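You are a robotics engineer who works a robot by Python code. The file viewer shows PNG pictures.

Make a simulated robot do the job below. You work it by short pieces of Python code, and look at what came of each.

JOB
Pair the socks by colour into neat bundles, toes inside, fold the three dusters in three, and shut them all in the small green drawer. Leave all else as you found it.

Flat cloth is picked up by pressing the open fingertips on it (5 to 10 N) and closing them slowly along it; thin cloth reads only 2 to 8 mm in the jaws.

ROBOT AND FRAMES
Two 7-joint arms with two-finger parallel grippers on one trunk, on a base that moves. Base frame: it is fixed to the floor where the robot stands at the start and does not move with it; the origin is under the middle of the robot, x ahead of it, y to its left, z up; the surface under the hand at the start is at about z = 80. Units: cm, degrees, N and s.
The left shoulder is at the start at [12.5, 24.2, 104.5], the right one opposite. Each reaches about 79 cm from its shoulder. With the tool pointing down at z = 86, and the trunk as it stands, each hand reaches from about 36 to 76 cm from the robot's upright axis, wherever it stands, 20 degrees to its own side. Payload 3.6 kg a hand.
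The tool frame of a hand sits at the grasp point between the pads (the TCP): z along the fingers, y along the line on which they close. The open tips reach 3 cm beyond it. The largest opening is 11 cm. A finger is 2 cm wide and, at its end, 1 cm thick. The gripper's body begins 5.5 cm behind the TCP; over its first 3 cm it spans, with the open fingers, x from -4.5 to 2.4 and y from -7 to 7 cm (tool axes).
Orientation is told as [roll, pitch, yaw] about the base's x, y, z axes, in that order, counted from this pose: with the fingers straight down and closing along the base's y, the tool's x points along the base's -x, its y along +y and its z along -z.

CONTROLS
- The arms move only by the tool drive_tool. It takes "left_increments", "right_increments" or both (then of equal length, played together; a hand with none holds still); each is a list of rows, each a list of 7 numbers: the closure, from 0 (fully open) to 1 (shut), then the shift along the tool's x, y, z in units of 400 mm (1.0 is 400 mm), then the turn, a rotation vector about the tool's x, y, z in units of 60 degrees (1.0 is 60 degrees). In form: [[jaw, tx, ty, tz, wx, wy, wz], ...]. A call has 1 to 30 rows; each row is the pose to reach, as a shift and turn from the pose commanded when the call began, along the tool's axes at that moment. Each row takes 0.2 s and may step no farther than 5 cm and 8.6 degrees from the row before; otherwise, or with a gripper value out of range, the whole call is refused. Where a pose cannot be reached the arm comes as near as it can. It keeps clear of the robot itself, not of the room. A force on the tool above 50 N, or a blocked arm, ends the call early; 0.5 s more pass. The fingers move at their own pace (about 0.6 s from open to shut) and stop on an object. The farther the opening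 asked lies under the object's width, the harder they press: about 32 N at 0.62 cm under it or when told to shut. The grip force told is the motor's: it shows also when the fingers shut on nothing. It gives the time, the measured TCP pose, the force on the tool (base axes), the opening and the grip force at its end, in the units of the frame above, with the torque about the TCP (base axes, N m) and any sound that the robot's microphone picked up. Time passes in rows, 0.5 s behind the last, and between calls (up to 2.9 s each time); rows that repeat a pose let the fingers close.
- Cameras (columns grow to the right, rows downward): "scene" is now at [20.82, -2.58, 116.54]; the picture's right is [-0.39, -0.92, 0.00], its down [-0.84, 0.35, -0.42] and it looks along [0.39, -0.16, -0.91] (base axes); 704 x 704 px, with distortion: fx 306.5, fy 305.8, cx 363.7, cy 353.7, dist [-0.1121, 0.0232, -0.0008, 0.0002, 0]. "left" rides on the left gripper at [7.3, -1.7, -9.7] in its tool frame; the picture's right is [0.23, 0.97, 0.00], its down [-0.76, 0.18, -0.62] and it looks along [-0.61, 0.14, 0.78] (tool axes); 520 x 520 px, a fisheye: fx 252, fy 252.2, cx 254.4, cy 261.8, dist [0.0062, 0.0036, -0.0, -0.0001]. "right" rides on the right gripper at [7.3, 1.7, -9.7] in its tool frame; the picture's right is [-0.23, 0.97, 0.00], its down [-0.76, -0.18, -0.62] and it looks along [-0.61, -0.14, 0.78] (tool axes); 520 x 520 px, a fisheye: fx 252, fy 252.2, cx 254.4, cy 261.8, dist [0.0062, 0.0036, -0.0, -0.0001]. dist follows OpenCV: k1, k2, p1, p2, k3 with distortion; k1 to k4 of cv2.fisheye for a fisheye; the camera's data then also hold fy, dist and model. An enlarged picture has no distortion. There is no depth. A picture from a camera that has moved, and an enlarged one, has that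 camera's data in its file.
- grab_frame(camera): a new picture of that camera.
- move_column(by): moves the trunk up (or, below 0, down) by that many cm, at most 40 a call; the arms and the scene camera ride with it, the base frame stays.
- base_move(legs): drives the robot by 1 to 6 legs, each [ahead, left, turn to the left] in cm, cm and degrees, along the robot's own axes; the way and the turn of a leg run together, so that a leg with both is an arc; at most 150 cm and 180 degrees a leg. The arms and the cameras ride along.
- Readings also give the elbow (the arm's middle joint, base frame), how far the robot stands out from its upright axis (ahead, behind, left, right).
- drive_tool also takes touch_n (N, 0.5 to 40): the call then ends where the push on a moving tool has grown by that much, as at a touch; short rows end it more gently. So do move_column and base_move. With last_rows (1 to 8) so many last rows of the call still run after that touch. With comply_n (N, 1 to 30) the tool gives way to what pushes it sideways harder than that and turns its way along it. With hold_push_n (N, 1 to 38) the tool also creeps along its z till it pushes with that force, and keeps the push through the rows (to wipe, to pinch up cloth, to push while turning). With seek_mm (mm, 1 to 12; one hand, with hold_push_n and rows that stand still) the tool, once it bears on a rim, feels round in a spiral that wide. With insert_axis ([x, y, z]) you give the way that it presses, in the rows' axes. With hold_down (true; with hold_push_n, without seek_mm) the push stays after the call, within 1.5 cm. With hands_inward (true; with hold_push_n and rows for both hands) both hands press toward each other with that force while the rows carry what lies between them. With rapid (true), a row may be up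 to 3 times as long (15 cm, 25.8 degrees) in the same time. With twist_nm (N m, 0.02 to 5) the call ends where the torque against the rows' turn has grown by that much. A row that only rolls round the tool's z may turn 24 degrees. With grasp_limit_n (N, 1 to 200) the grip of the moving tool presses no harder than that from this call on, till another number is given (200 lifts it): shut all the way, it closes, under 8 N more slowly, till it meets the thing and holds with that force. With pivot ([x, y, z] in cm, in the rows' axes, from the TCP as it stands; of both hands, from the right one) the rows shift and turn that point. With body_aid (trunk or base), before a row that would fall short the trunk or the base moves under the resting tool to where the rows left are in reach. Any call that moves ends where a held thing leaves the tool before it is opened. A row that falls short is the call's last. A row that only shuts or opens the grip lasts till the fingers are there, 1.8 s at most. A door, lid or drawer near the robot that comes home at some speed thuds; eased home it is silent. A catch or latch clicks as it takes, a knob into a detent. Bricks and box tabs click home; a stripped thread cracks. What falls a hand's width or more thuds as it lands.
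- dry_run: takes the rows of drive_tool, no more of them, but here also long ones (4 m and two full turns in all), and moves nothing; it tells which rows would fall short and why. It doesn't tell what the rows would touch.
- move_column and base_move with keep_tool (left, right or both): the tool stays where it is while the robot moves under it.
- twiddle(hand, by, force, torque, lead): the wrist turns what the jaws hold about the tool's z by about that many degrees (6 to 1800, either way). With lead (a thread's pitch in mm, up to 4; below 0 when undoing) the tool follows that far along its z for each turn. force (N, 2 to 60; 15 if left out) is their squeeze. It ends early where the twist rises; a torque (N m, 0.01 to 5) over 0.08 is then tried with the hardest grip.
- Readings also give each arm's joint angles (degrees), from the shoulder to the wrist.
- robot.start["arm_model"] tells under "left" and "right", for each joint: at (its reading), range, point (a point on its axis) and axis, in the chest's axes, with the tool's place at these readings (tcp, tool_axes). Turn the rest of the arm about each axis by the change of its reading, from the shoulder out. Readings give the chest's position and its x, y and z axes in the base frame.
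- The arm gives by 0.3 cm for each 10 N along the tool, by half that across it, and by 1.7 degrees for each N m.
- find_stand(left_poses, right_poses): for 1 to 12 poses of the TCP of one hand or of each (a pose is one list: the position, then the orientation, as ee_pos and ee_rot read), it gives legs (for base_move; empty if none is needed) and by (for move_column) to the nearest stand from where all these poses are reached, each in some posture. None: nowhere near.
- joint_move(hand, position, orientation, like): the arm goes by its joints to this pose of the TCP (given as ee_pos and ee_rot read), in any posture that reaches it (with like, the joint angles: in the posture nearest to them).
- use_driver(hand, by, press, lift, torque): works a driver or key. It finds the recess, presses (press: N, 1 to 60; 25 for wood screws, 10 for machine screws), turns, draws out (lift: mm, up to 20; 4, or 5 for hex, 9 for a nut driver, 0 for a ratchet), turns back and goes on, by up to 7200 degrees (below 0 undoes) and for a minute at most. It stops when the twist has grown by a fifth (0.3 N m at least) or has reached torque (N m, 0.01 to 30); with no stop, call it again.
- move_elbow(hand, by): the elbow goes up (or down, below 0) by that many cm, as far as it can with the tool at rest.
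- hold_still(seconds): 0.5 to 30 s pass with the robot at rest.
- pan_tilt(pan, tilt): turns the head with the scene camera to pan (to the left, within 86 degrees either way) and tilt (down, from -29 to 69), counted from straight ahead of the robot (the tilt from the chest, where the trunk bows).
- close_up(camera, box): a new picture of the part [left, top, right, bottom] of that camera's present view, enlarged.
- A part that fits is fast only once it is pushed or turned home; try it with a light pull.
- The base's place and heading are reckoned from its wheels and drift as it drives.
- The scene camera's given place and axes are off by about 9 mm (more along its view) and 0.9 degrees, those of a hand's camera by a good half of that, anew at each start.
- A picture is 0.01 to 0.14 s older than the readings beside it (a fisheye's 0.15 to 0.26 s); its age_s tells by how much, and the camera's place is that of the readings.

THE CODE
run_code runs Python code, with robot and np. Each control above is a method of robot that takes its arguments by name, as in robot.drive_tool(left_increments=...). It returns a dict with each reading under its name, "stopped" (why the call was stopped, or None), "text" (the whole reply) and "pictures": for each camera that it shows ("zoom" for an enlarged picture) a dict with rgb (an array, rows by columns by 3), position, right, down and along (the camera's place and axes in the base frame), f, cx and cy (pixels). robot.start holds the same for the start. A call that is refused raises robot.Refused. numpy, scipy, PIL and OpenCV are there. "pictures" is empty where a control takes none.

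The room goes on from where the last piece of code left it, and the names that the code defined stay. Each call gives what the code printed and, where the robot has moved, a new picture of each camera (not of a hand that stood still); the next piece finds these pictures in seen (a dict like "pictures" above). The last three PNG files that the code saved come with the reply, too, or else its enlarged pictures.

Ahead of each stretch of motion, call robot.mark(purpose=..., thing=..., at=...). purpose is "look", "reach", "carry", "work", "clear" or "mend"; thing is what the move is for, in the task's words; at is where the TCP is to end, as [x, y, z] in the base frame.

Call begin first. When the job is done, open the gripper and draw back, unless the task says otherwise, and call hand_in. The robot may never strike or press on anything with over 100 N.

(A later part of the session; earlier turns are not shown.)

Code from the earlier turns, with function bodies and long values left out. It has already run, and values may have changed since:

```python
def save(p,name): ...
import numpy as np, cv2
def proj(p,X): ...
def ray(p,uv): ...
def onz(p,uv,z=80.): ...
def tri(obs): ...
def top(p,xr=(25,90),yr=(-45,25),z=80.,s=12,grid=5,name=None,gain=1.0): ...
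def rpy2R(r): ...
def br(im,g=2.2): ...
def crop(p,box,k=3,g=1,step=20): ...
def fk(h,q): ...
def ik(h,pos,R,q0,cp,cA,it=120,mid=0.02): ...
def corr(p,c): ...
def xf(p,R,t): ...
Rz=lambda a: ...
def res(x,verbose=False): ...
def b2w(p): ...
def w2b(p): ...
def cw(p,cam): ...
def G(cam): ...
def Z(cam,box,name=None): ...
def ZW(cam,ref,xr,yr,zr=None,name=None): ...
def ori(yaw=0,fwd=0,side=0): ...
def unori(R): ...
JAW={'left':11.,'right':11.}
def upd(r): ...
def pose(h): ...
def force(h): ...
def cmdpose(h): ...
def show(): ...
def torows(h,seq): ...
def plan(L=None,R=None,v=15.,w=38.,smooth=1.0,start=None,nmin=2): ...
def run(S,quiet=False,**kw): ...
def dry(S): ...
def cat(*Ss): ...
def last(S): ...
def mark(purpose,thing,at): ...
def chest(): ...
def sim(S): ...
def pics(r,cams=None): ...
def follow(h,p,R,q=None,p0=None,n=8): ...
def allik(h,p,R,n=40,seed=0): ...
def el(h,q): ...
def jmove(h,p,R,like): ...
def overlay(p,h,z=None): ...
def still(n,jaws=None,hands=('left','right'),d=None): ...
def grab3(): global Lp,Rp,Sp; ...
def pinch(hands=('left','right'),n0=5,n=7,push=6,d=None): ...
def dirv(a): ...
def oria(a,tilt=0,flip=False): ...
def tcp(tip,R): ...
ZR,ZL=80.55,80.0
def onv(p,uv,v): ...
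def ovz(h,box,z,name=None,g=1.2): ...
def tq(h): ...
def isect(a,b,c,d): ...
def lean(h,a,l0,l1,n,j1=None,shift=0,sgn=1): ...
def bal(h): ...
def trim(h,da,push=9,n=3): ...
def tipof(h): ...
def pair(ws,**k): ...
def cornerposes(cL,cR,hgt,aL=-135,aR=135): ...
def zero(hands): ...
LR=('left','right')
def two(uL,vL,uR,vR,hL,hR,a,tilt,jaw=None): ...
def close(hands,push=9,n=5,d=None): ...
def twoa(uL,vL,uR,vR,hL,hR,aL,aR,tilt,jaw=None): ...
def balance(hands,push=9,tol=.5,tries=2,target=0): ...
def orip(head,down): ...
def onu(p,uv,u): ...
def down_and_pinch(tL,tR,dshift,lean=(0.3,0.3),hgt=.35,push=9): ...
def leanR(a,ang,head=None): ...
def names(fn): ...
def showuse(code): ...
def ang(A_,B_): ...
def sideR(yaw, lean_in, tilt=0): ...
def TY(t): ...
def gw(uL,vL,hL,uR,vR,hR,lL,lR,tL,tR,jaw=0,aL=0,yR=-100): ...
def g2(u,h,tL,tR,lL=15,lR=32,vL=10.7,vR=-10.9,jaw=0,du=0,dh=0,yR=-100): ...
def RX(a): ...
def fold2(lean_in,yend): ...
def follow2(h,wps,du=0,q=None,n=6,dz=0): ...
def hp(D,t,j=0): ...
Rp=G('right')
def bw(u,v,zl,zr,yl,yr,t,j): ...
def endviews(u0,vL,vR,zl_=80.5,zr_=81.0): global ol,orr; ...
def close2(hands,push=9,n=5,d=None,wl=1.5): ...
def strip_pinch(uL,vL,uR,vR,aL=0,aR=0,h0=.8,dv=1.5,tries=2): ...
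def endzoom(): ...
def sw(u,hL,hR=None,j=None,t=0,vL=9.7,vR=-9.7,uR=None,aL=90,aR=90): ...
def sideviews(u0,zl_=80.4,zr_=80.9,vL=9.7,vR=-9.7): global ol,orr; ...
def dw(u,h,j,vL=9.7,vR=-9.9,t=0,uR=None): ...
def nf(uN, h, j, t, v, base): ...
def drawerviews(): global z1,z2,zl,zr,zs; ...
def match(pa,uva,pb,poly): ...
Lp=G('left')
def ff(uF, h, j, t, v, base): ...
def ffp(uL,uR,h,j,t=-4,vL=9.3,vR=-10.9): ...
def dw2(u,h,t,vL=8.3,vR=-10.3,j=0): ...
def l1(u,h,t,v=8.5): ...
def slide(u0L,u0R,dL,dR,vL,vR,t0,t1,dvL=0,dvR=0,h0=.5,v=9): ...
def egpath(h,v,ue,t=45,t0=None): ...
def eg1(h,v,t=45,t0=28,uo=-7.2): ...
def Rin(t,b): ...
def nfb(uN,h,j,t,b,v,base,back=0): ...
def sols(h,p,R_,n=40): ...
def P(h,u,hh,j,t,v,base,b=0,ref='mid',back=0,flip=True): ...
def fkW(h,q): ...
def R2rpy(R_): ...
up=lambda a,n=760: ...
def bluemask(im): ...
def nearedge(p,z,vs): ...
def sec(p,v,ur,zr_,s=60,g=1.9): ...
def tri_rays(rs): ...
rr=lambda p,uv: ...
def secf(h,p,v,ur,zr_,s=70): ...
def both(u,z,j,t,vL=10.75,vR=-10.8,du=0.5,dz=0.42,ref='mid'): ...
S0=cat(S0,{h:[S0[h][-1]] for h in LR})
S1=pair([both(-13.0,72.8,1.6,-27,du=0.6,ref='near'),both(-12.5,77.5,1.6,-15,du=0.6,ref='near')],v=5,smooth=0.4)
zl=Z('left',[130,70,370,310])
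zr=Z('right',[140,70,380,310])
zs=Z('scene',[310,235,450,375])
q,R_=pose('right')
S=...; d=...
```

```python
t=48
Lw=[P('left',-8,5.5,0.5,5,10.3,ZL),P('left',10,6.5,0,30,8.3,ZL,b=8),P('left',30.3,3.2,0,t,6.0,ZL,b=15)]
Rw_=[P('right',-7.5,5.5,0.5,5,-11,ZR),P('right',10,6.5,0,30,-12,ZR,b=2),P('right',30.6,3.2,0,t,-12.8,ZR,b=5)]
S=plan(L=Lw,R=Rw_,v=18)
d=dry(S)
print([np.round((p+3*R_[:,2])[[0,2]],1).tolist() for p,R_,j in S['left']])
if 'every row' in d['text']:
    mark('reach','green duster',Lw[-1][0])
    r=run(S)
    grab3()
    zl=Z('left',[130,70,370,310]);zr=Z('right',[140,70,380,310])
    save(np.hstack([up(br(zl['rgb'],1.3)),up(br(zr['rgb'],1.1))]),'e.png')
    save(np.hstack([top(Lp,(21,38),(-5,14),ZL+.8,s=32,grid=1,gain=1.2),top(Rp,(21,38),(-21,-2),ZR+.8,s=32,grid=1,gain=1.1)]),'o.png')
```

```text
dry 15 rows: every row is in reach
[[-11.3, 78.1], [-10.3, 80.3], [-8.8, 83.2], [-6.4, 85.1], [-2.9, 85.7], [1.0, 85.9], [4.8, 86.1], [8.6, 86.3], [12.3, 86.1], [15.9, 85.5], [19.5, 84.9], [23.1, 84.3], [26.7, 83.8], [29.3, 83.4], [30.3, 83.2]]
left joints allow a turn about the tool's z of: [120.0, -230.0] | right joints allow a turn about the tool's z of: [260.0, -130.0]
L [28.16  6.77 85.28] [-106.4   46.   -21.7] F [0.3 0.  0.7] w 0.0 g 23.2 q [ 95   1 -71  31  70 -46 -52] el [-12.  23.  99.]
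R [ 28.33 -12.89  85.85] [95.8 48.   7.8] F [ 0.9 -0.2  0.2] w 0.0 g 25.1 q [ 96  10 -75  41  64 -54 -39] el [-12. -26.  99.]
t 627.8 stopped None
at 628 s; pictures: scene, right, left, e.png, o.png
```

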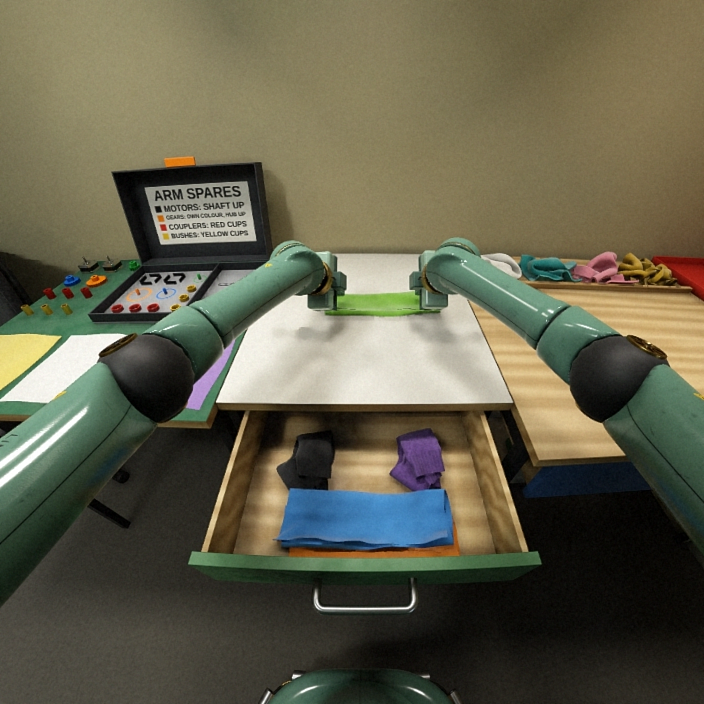

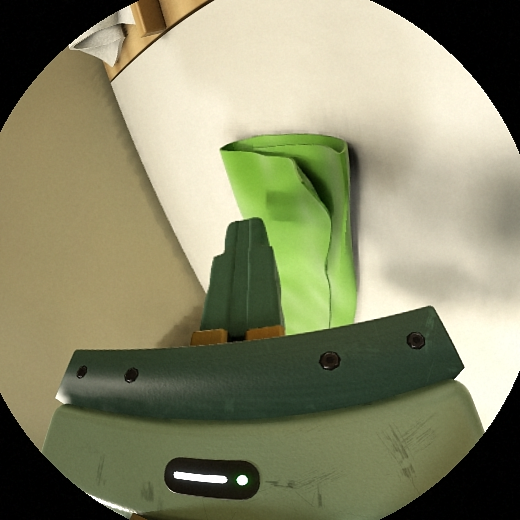

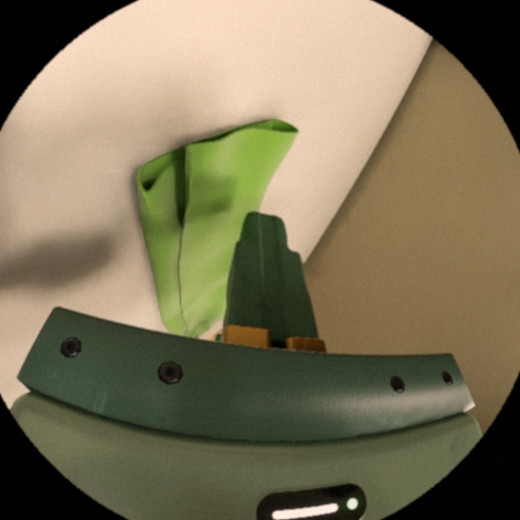

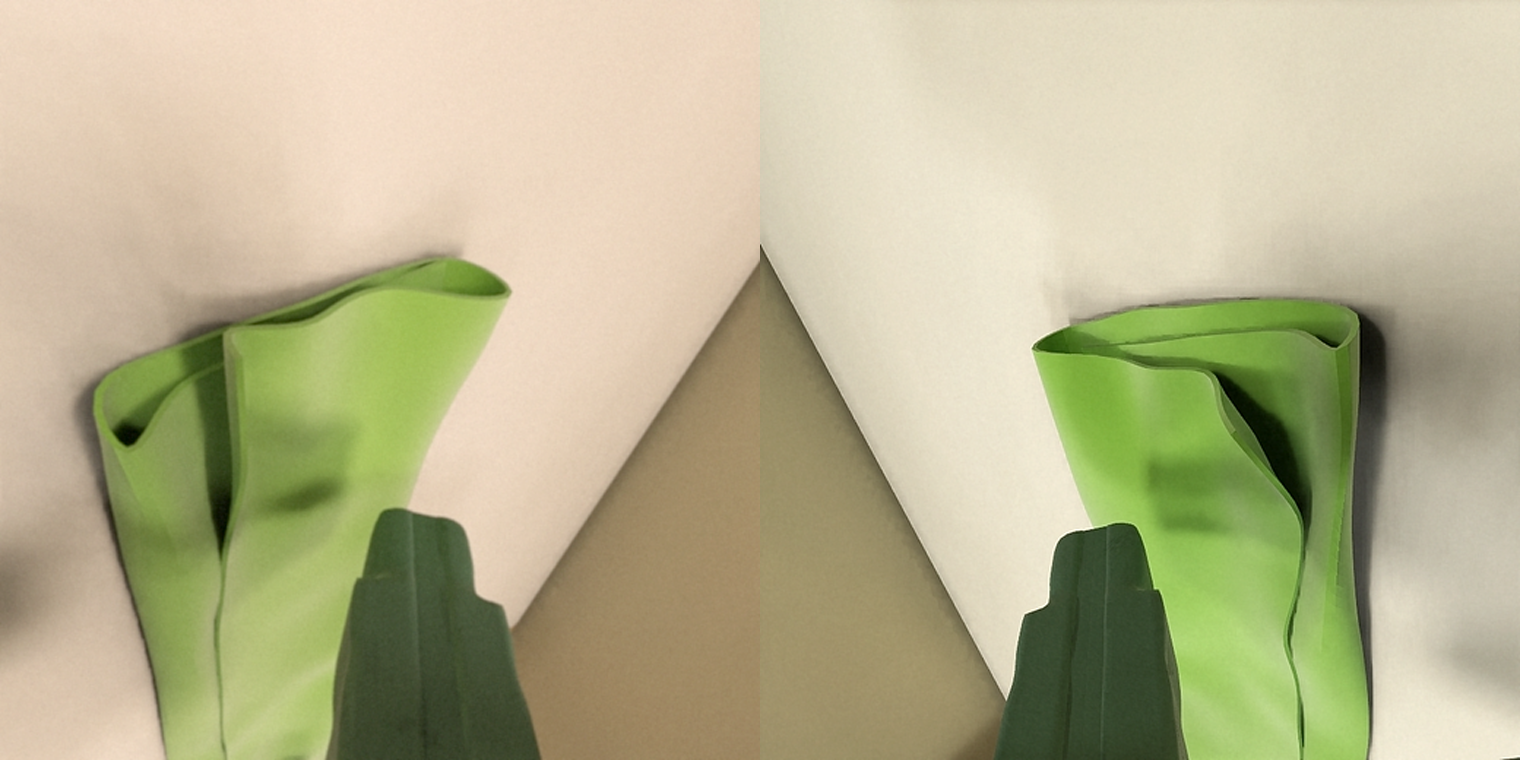

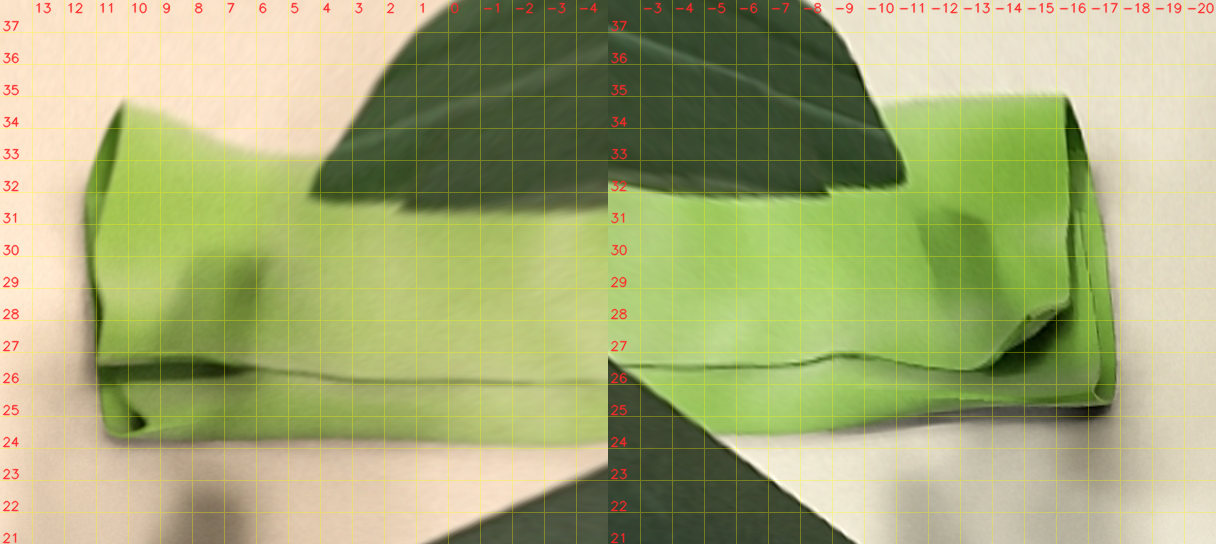

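```python
F0={h:force(h).copy() for h in LR}
Lw=[P('left',30.3,1.5,0,t,6.9,ZL,b=15),P('left',30.3,0.65,0,t,7.0,ZL,b=15)]
Rw_=[P('right',30.6,1.5,0,t,-13.1,ZR,b=5),P('right',30.6,0.55,0,t,-13.1,ZR,b=5)]
S=plan(L=Lw,R=Rw_,v=3.5)
d=dry(S)
if 'every row' in d['text']:
    mark('reach','green duster',Lw[-1][0])
    r=run(S)
    print(tipof('left'),tipof('right'))
```

```text
dry 7 rows: every row is in reach
left joints allow a turn about the tool's z of: [120.0, -230.0] | right joints allow a turn about the tool's z of: [230.0, -130.0]
L [28.08  7.67 82.97] [-106.6   46.3  -22.6] F [ 0.3 -1.1  6.6] w 0.0 g 23.4 q [ 93   2 -71  30  70 -43 -55] el [-12.  23.  98.]
R [ 28.26 -13.37  83.25] [95.7 47.7  7.4] F [2.1 0.  3.7] w 0.0 g 24.8 q [ 94   9 -75  38  62 -50 -42] el [-13. -26.  98.]
t 629.4 stopped None
[30.25  6.87 81.06] [ 30.48 -13.11  81.25]
at 629 s; pictures: scene, right, left
```

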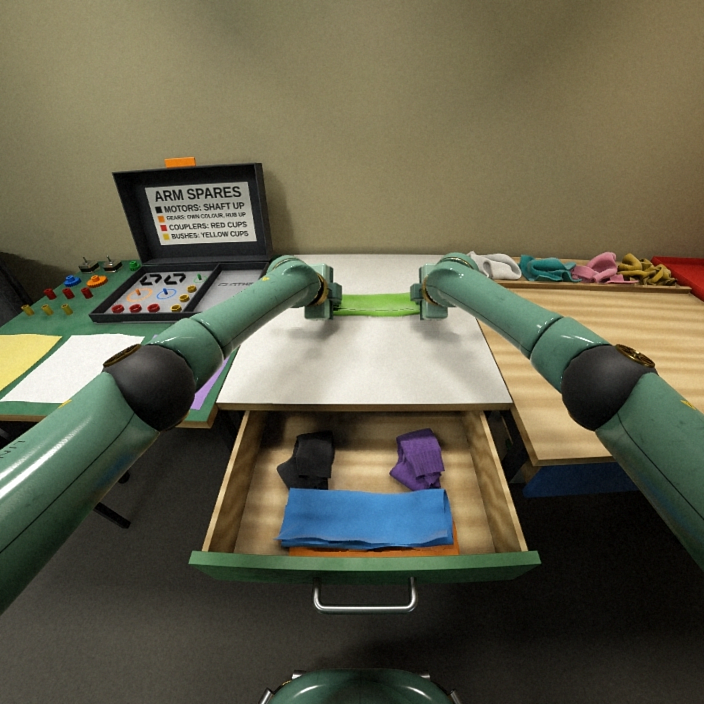

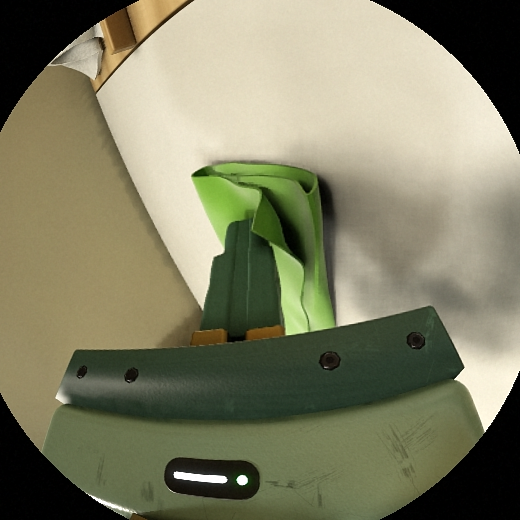

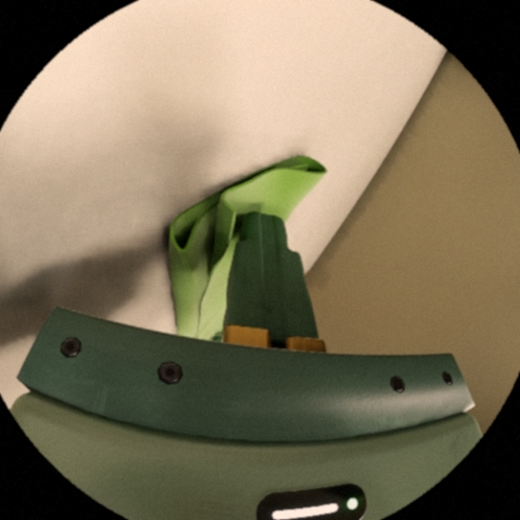

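```python
def drag(du,dv,dzL,dzR,v=9):
    W={}
    for h,dz in (('left',dzL),('right',dzR)):
        p,R_=cmdpose(h);W[h]=[(p+np.array([du,dv,dz]),R_,JAW[h])]
    S=plan(L=W['left'],R=W['right'],v=v);d=dry(S)
    if 'every row' in d['text']:
        r=run(S);print(tipof('left'),tipof('right'));return r
mark('carry','green duster',[5.5,10.8,83])
r=drag(-9,1.2,0,-0.08)
grab3();endzoom()
```

```text
dry 8 rows: every row is in reach
left joints allow a turn about the tool's z of: [200.0, -250.0] | right joints allow a turn about the tool's z of: [240.0, -190.0]
L [19.09  8.88 82.87] [-106.4   46.1  -22.3] F [ 0.9 -0.4  3.4] w 0.0 g 23.3 q [ 87  23 -76  77  56 -58 -19] el [-15.  35.  95.]
R [ 19.38 -12.11  83.33] [95.8 48.2  7.3] F [ 2.9 -0.4  6.2] w 0.0 g 25.6 q [ 89  26 -77  79  54 -69 -12] el [-15. -34.  96.]
t 631.5 stopped None
[21.25  8.09 80.94] [ 21.62 -11.85  81.34]
at 631 s; pictures: scene, right, left, e.png
```

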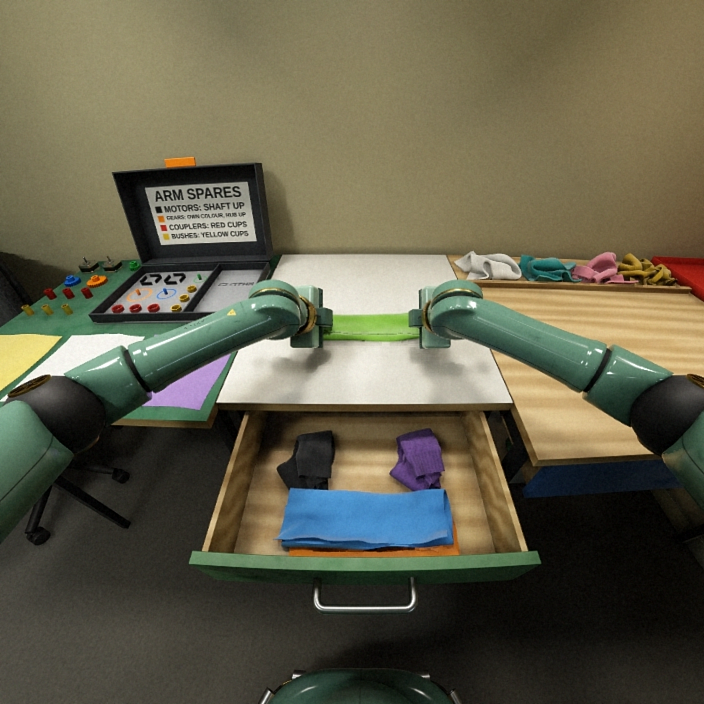

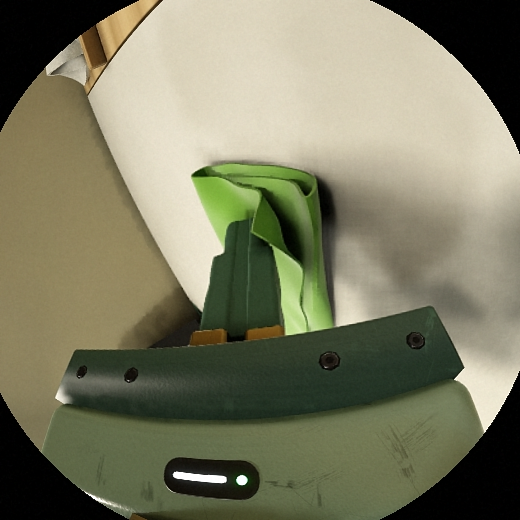

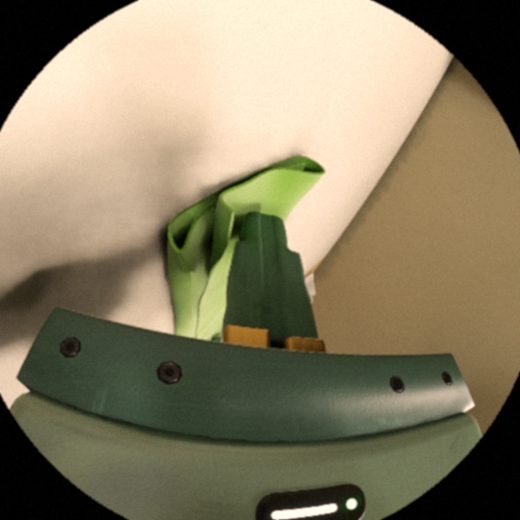

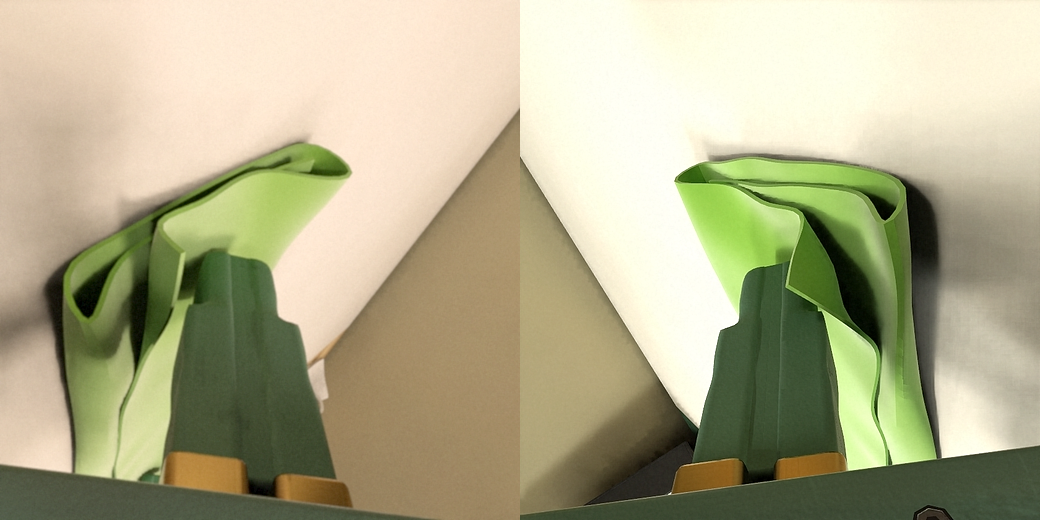

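```python
r=drag(-13.4,1.9,-0.2,0.1)
grab3();endzoom()
```

```text
dry 10 rows: every row is in reach
left joints allow a turn about the tool's z of: [230.0, -230.0] | right joints allow a turn about the tool's z of: [220.0, -230.0]
L [ 5.78 10.72 82.81] [-105.7   46.3  -22. ] F [ 2.  -0.1  6. ] w 0.0 g 23.3 q [ 81  39 -77 114  50 -78   6] el [-19.  42.  94.]
R [  6.02 -10.24  83.3 ] [95.7 47.8  7.2] F [1.7 0.1 2.5] w 0.0 g 25.3 q [ 84  35 -79 113  54 -94  14] el [-18. -39.  94.]
t 633.7 stopped None
[ 7.95  9.94 80.89] [ 8.24 -9.99 81.3 ]
at 634 s; pictures: scene, right, left, e.png
```

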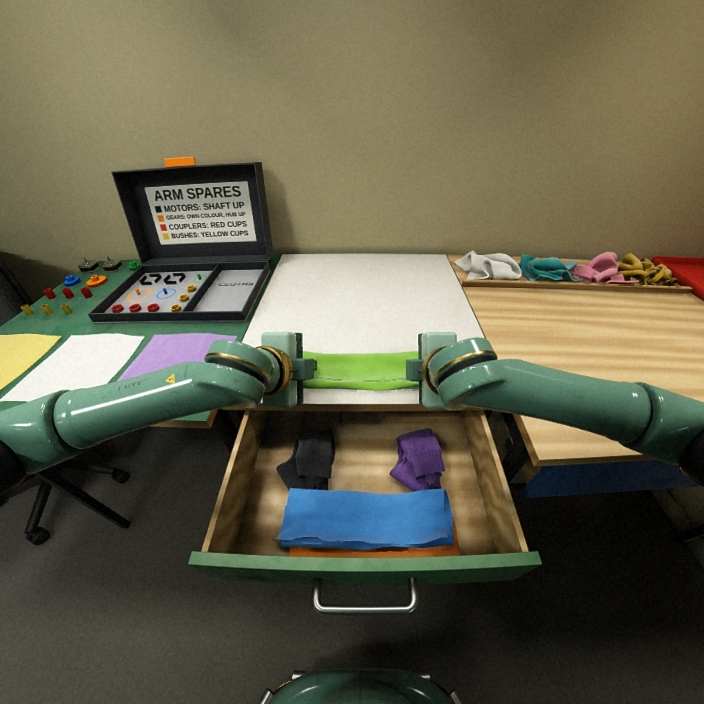

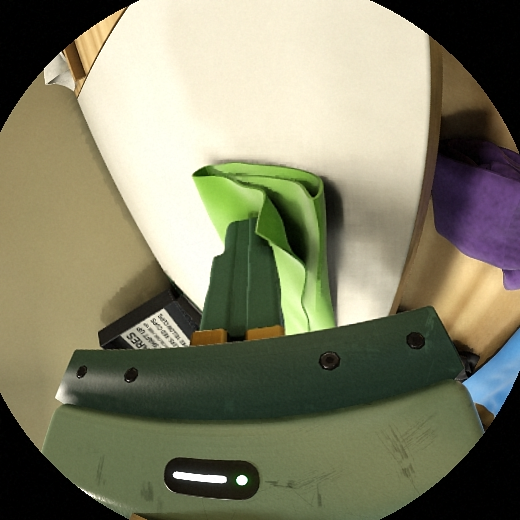

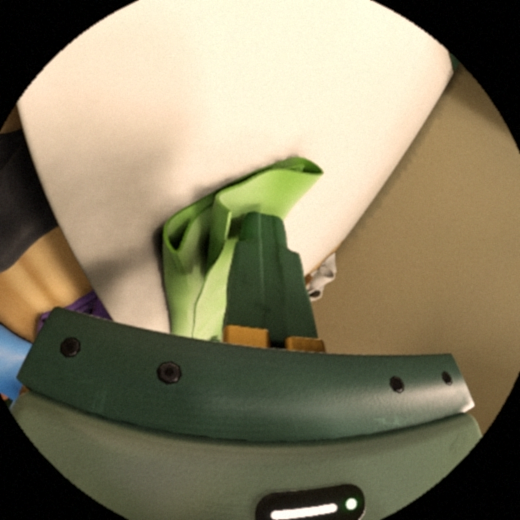

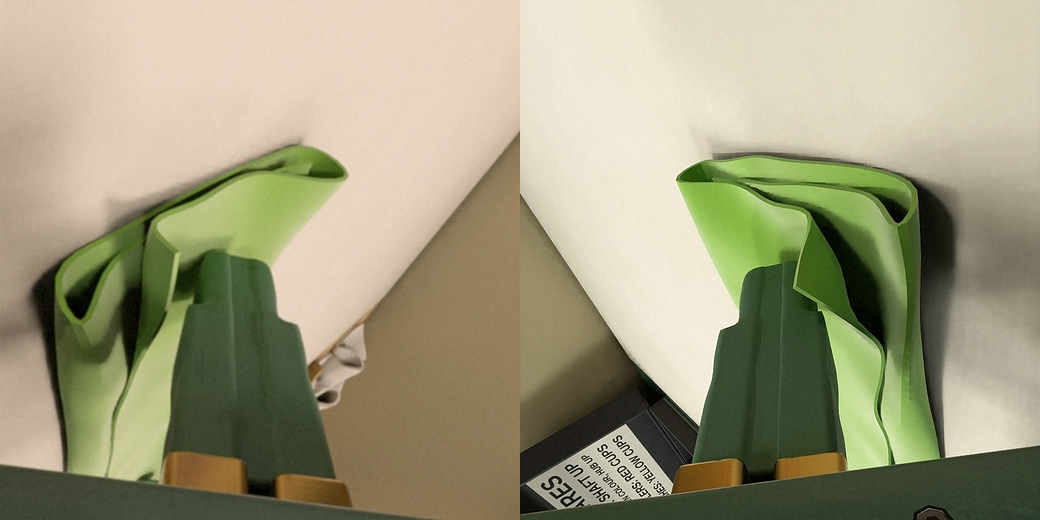

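```python
def astr(h,v):
    b0=15 if h=='left' else 5;base=ZL if h=='left' else ZR;du=0 if h=='left' else 0.3
    return [P(h,7.3+du,3.4,0,47,v,base,b=b0*0.8),
            P(h,2.0+du,3.0,4.5,46,v,base,b=b0*0.4,ref='near'),
            P(h,-2.6+du,1.8,9,45,v,base,ref='near'),
            P(h,-2.6+du,-2.6,10.6,45,v,base,ref='near'),
            P(h,-1.6+du,-4.2,10.6,45,v,base,ref='near')]
Lw,Rw_=astr('left',10.0),astr('right',-10.0)
S=plan(L=Lw,R=Rw_,v=9,smooth=0.7)
d=dry(S)
for p,R_,j in S['right']:
    tp=p+3*R_[:,2]-[0,0,ZR];print(np.round((tp+R_[:,1]*j/2)[[0,2]],1),np.round((tp-R_[:,1]*j/2)[[0,2]],1),round(j,1))
if 'every row' in d['text']:
    mark('reach','green duster',Lw[-1][0])
    r=run(S)
    grab3()
    zl=Z('left',[130,70,370,310]);zr=Z('right',[140,70,380,310])
    save(np.hstack([up(br(zl['rgb'],1.3)),up(br(zr['rgb'],1.1))]),'e.png')
    save(np.hstack([top(Lp,(-3,14),(-1,18),ZL+.8,s=32,grid=1,gain=1.2),top(Rp,(-3,14),(-18,1),ZR+.8,s=32,grid=1,gain=1.1)]),'o.png')
    zs=Z('scene',[280,290,460,470]);top(zs,(-3,14),(-17,17),81.0,s=28,grid=1,name='top.png',gain=1.2)
```

```text
dry 11 rows: every row is in reach
[8.1 1.3] [8.1 1.3] 0.0
[7.7 2.6] [7.7 2.6] 0.1
[6.4 3.2] [7.1 4. ] 1.0
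[4.3 3.1] [6.2 5.2] 2.8
[2.  2.8] [5.4 6.3] 4.9
[-0.5  2.3] [4.6 7.4] 7.2
[-2.   1.2] [4.3 7.5] 9.0
[-2.3 -0.6] [4.7 6.4] 9.9
[-2.1 -2.4] [5.2 5. ] 10.4
[-1.6 -3.7] [5.9 3.8] 10.6
[-1.3 -4.2] [6.2 3.3] 10.6
left joints allow a turn about the tool's z of: [240.0, -210.0] | right joints allow a turn about the tool's z of: [210.0, -230.0]
L [-0.09  9.95 81.51] [-90.1  44.6   0.2] F [ 0.1 -0.   0.7] w 10.7 g 0.0 q [  83   31  -83  121   62 -113   32] el [-17.  39.  93.]
R [  0.3  -10.02  82.21] [90.2 44.7  0.4] F [ 0.6 -0.3 -0.1] w 10.68 g 0.1 q [  83   34  -82  123   62 -110   29] el [-18. -39.  94.]
t 636.5 stopped None
at 637 s; pictures: scene, right, left, e.png, o.png, top.png
```

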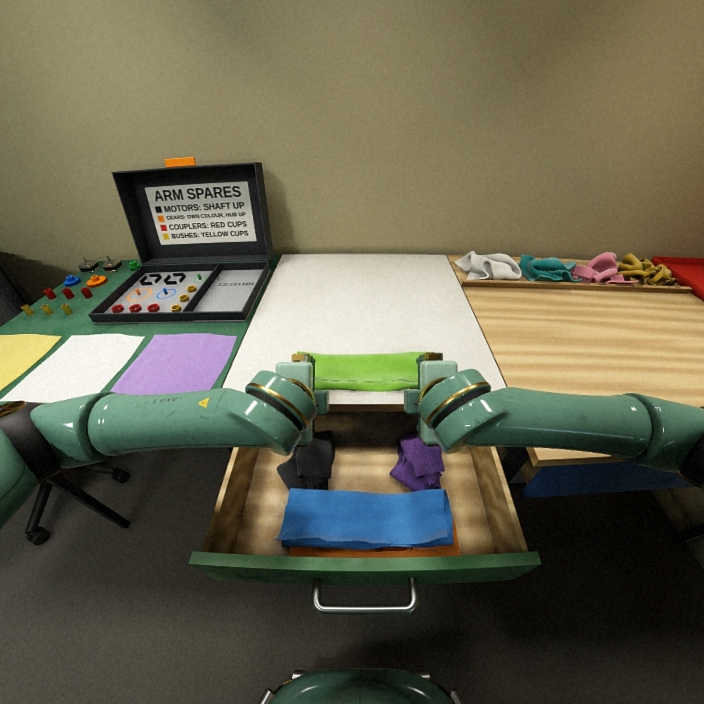

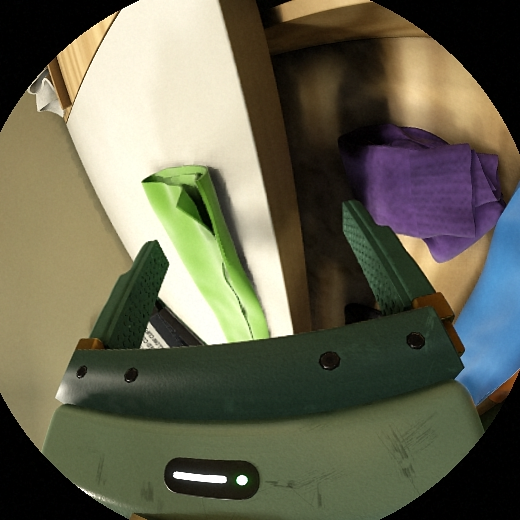

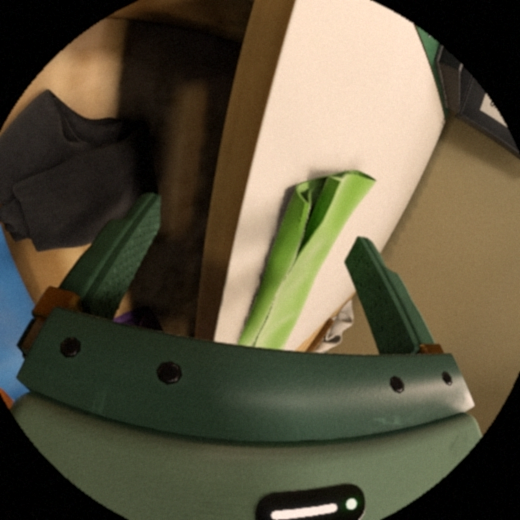

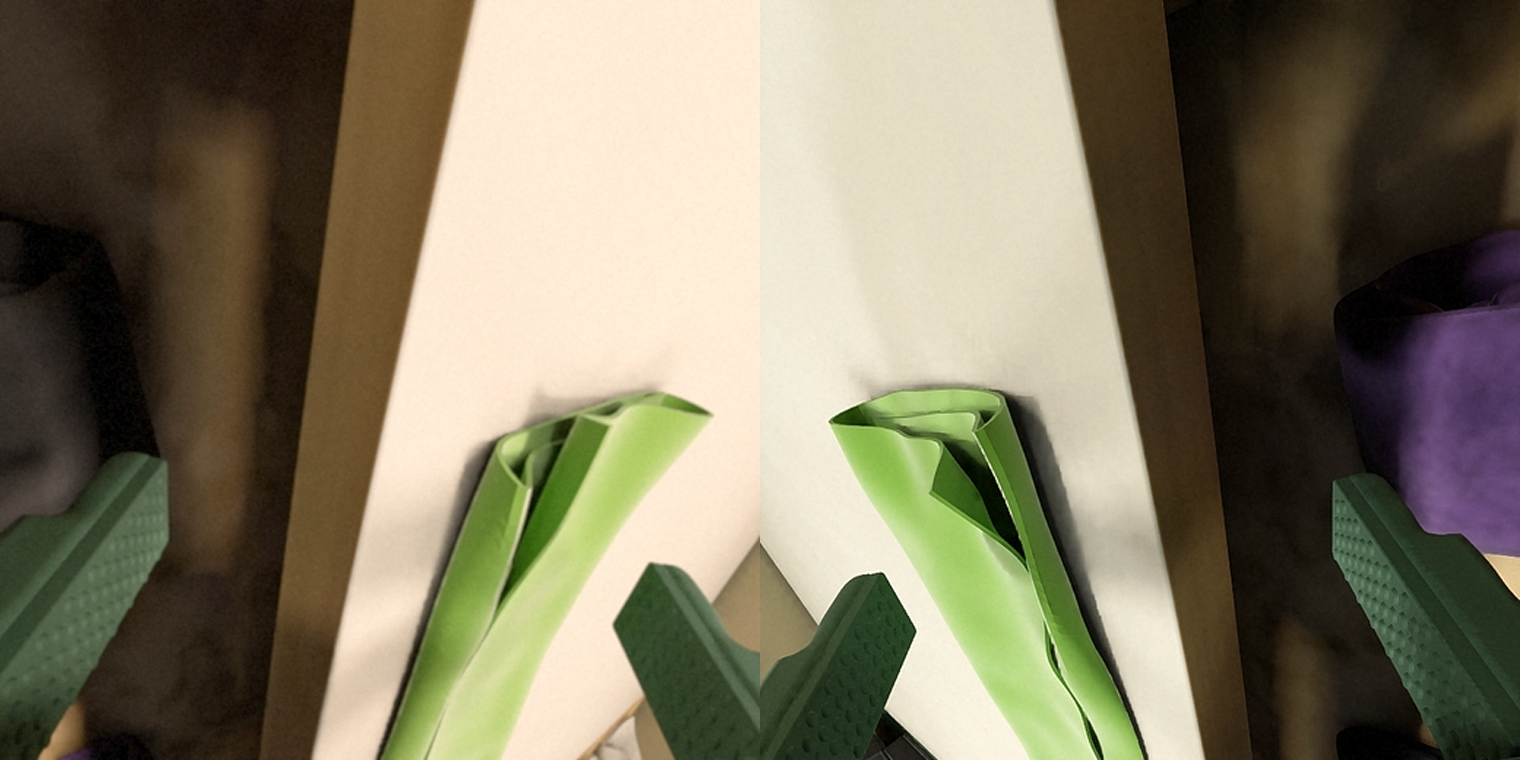

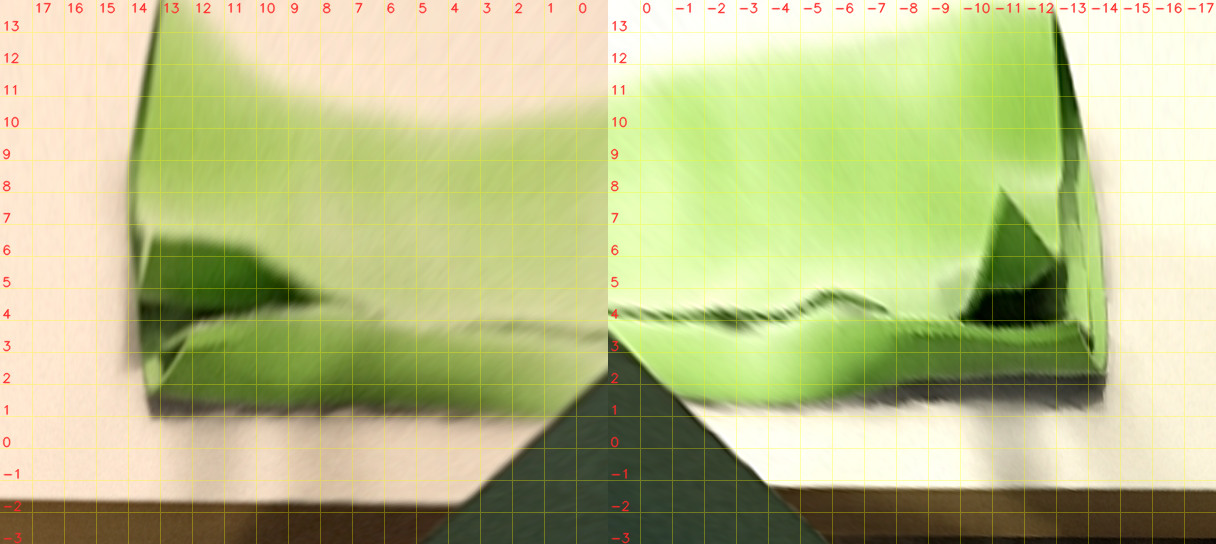

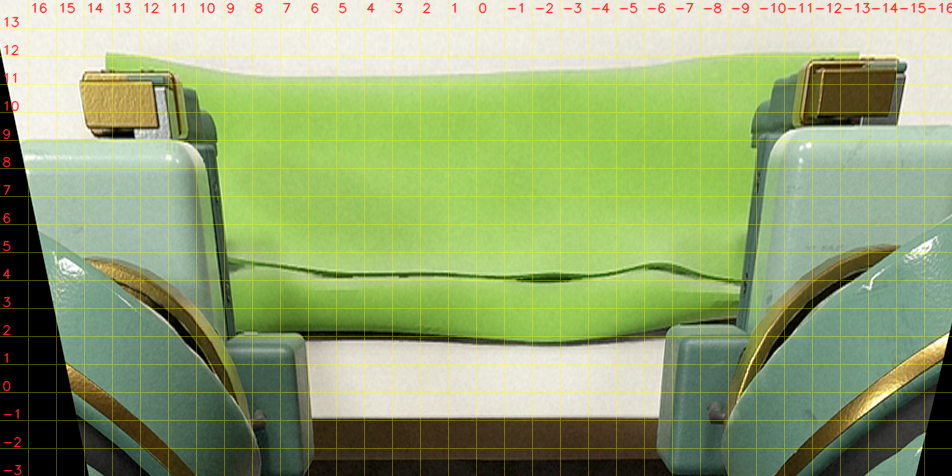

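```python
Lw=[P('left',7.2,2.0,9.6,45,10.0,ZL,ref='far'),P('left',7.0,0.6,8.5,45,10.0,ZL,ref='far'),P('left',6.8,-0.2,8.5,45,10.0,ZL,ref='far')]
Rw_=[P('right',7.8,2.0,9.6,45,-10.0,ZR,ref='far'),P('right',7.6,0.6,8.5,45,-10.0,ZR,ref='far'),P('right',7.4,-0.2,8.5,45,-10.0,ZR,ref='far')]
S=plan(L=Lw,R=Rw_,v=3.5,smooth=0.5)
d=dry(S)
if 'every row' in d['text']:
    mark('reach','green duster',Lw[-1][0])
    r=run(S)
    grab3()
    zl=Z('left',[150,110,410,370]);zr=Z('right',[110,110,370,370])
    save(np.hstack([up(br(zl['rgb'],1.3)),up(br(zr['rgb'],1.1))]),'e.png')
```

```text
dry 7 rows: every row is in reach
left joints allow a turn about the tool's z of: [230.0, -210.0] | right joints allow a turn about the tool's z of: [210.0, -230.0]
L [ 1.72 10.05 79.14] [-90.1  45.7  -0.1] F [ 1.6 -0.5  6. ] w 8.45 g 2.8 q [  81   31  -85  116   54 -106   27] el [-18.  38.  92.]
R [ 2.27 -9.92 79.63] [90.1 45.5 -0.1] F [2.  0.2 4.1] w 8.45 g 1.5 q [  81   33  -84  117   55 -104   25] el [-18. -38.  93.]
t 638.5 stopped None
at 639 s; pictures: scene, right, left, e.png
```

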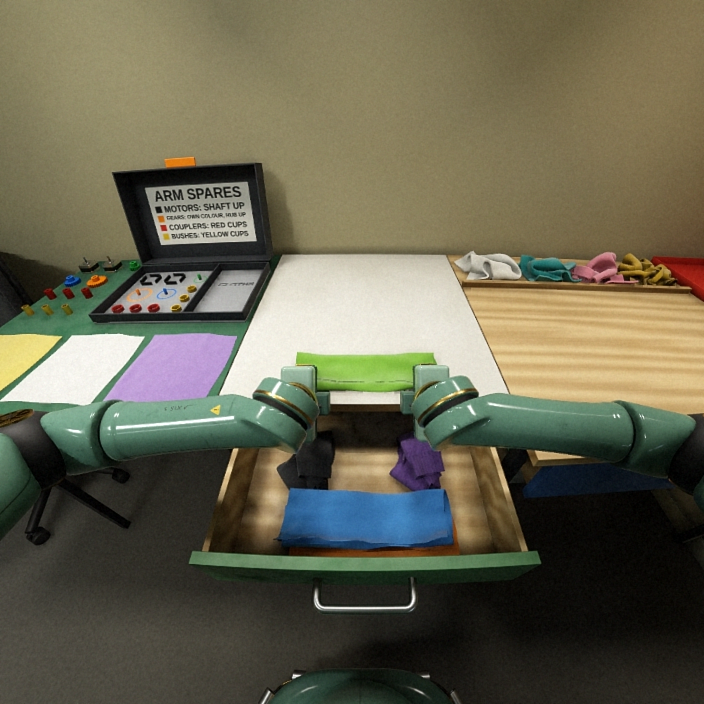

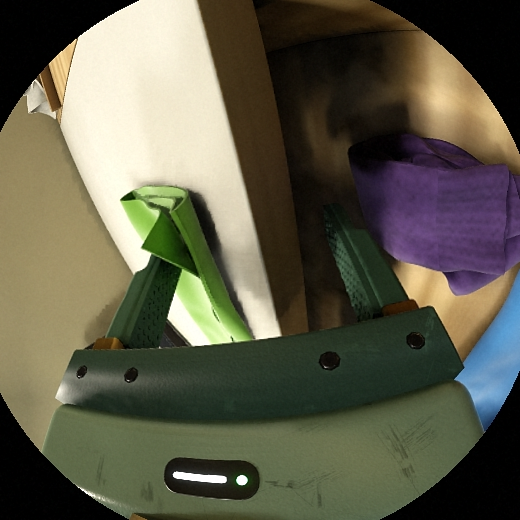

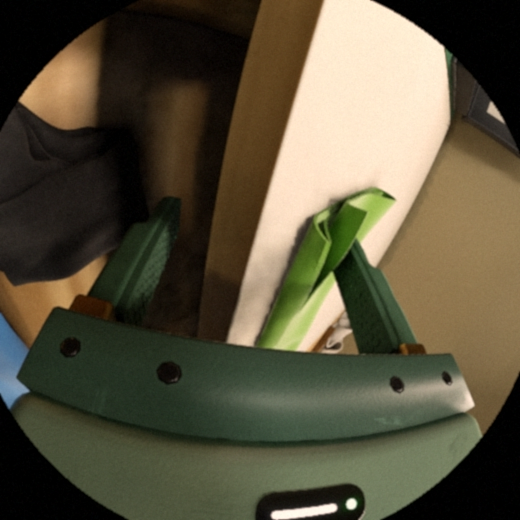

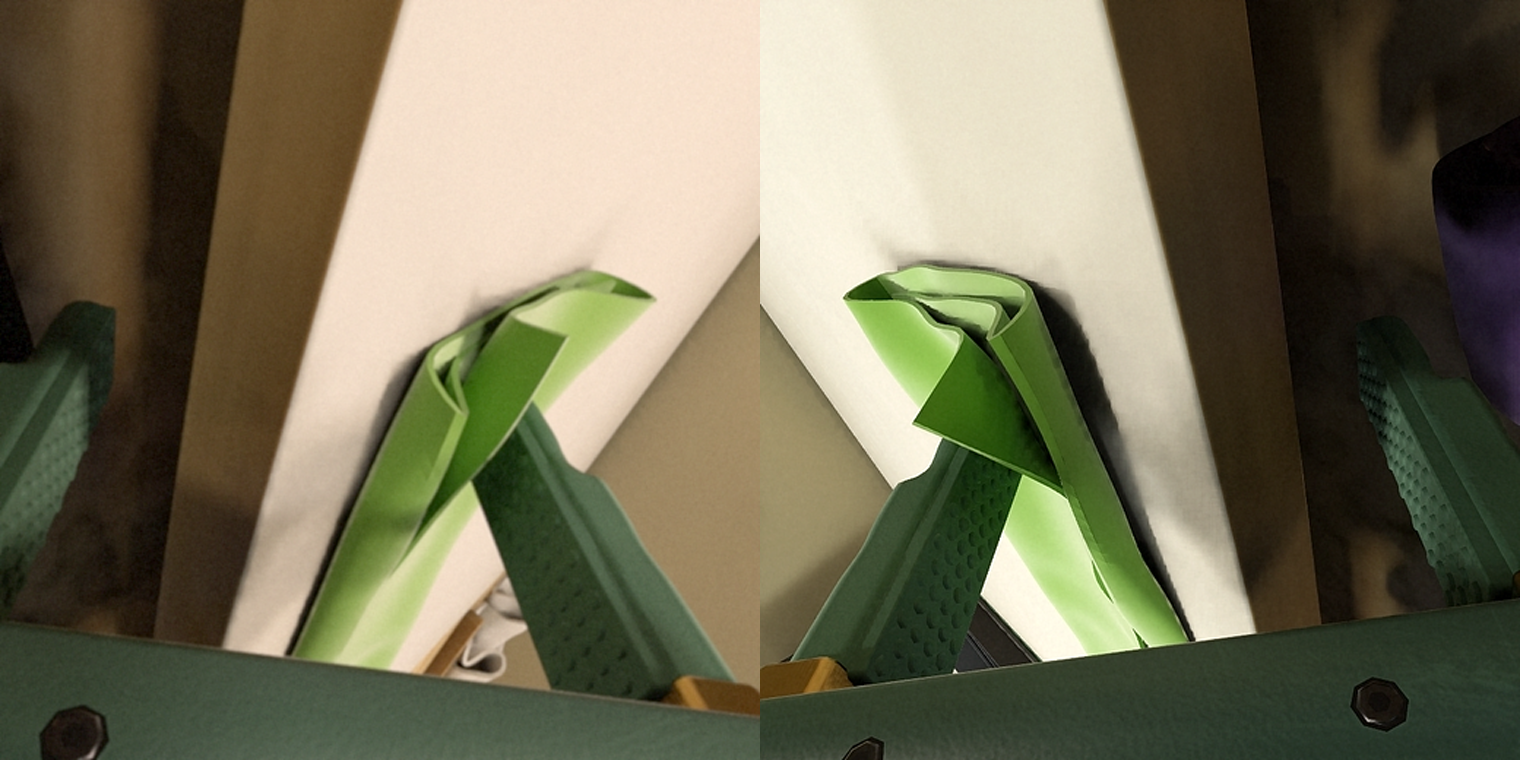

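```python
Lw=[P('left',1.5,-0.15,8.0,45,10.0,ZL,ref='far'),P('left',0.1,-0.15,6.8,45,10.0,ZL,ref='far'),P('left',0.0,-0.15,3.4,45,10.0,ZL,ref='far')]
Rw_=[P('right',2.0,-0.2,8.0,45,-10.0,ZR,ref='far'),P('right',0.6,-0.2,6.8,45,-10.0,ZR,ref='far'),P('right',0.5,-0.2,3.4,45,-10.0,ZR,ref='far')]
S1=plan(L=Lw[:2],R=Rw_[:2],v=5,smooth=0.5)
S2={h:[P(h,u,hh,j,45,v,b,ref='far') for j in (6.0,5.2,4.4,3.6,3.6)] for h,u,hh,v,b in (('left',0.0,-0.15,10,ZL),('right',0.5,-0.2,-10,ZR))}
S=cat(S1,S2)
d=dry(S)
if 'every row' in d['text']:
    mark('reach','green duster',Lw[-1][0])
    r=run(S)
    grab3()
    zl=Z('left',[150,110,410,370]);zr=Z('right',[110,110,370,370])
    save(np.hstack([up(br(zl['rgb'],1.3)),up(br(zr['rgb'],1.1))]),'e.png')
    save(np.hstack([secf('left',zl,13.4,(-6,7),(75,85),50),secf('right',zr,-13.6,(-6,7),(75,85),50)]),'o.png')
```

```text
dry 13 rows: every row is in reach
left joints allow a turn about the tool's z of: [240.0, -200.0] | right joints allow a turn about the tool's z of: [210.0, -240.0]
L [-3.75  9.96 80.9 ] [-90.5  44.4  -0.5] F [-7.1 -0.3  5.7] w 3.55 g 0.0 q [  80   32  -84  128   62 -120   38] el [-18.  39.  92.]
R [ -3.13 -10.02  81.33] [89.9 45.2  0. ] F [-1.5 -0.1  4.5] w 3.62 g 1.0 q [  80   35  -84  128   61 -117   36] el [-18. -39.  93.]
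t 641.4 stopped None
at 643 s; pictures: scene, right, left, e.png, o.png
```

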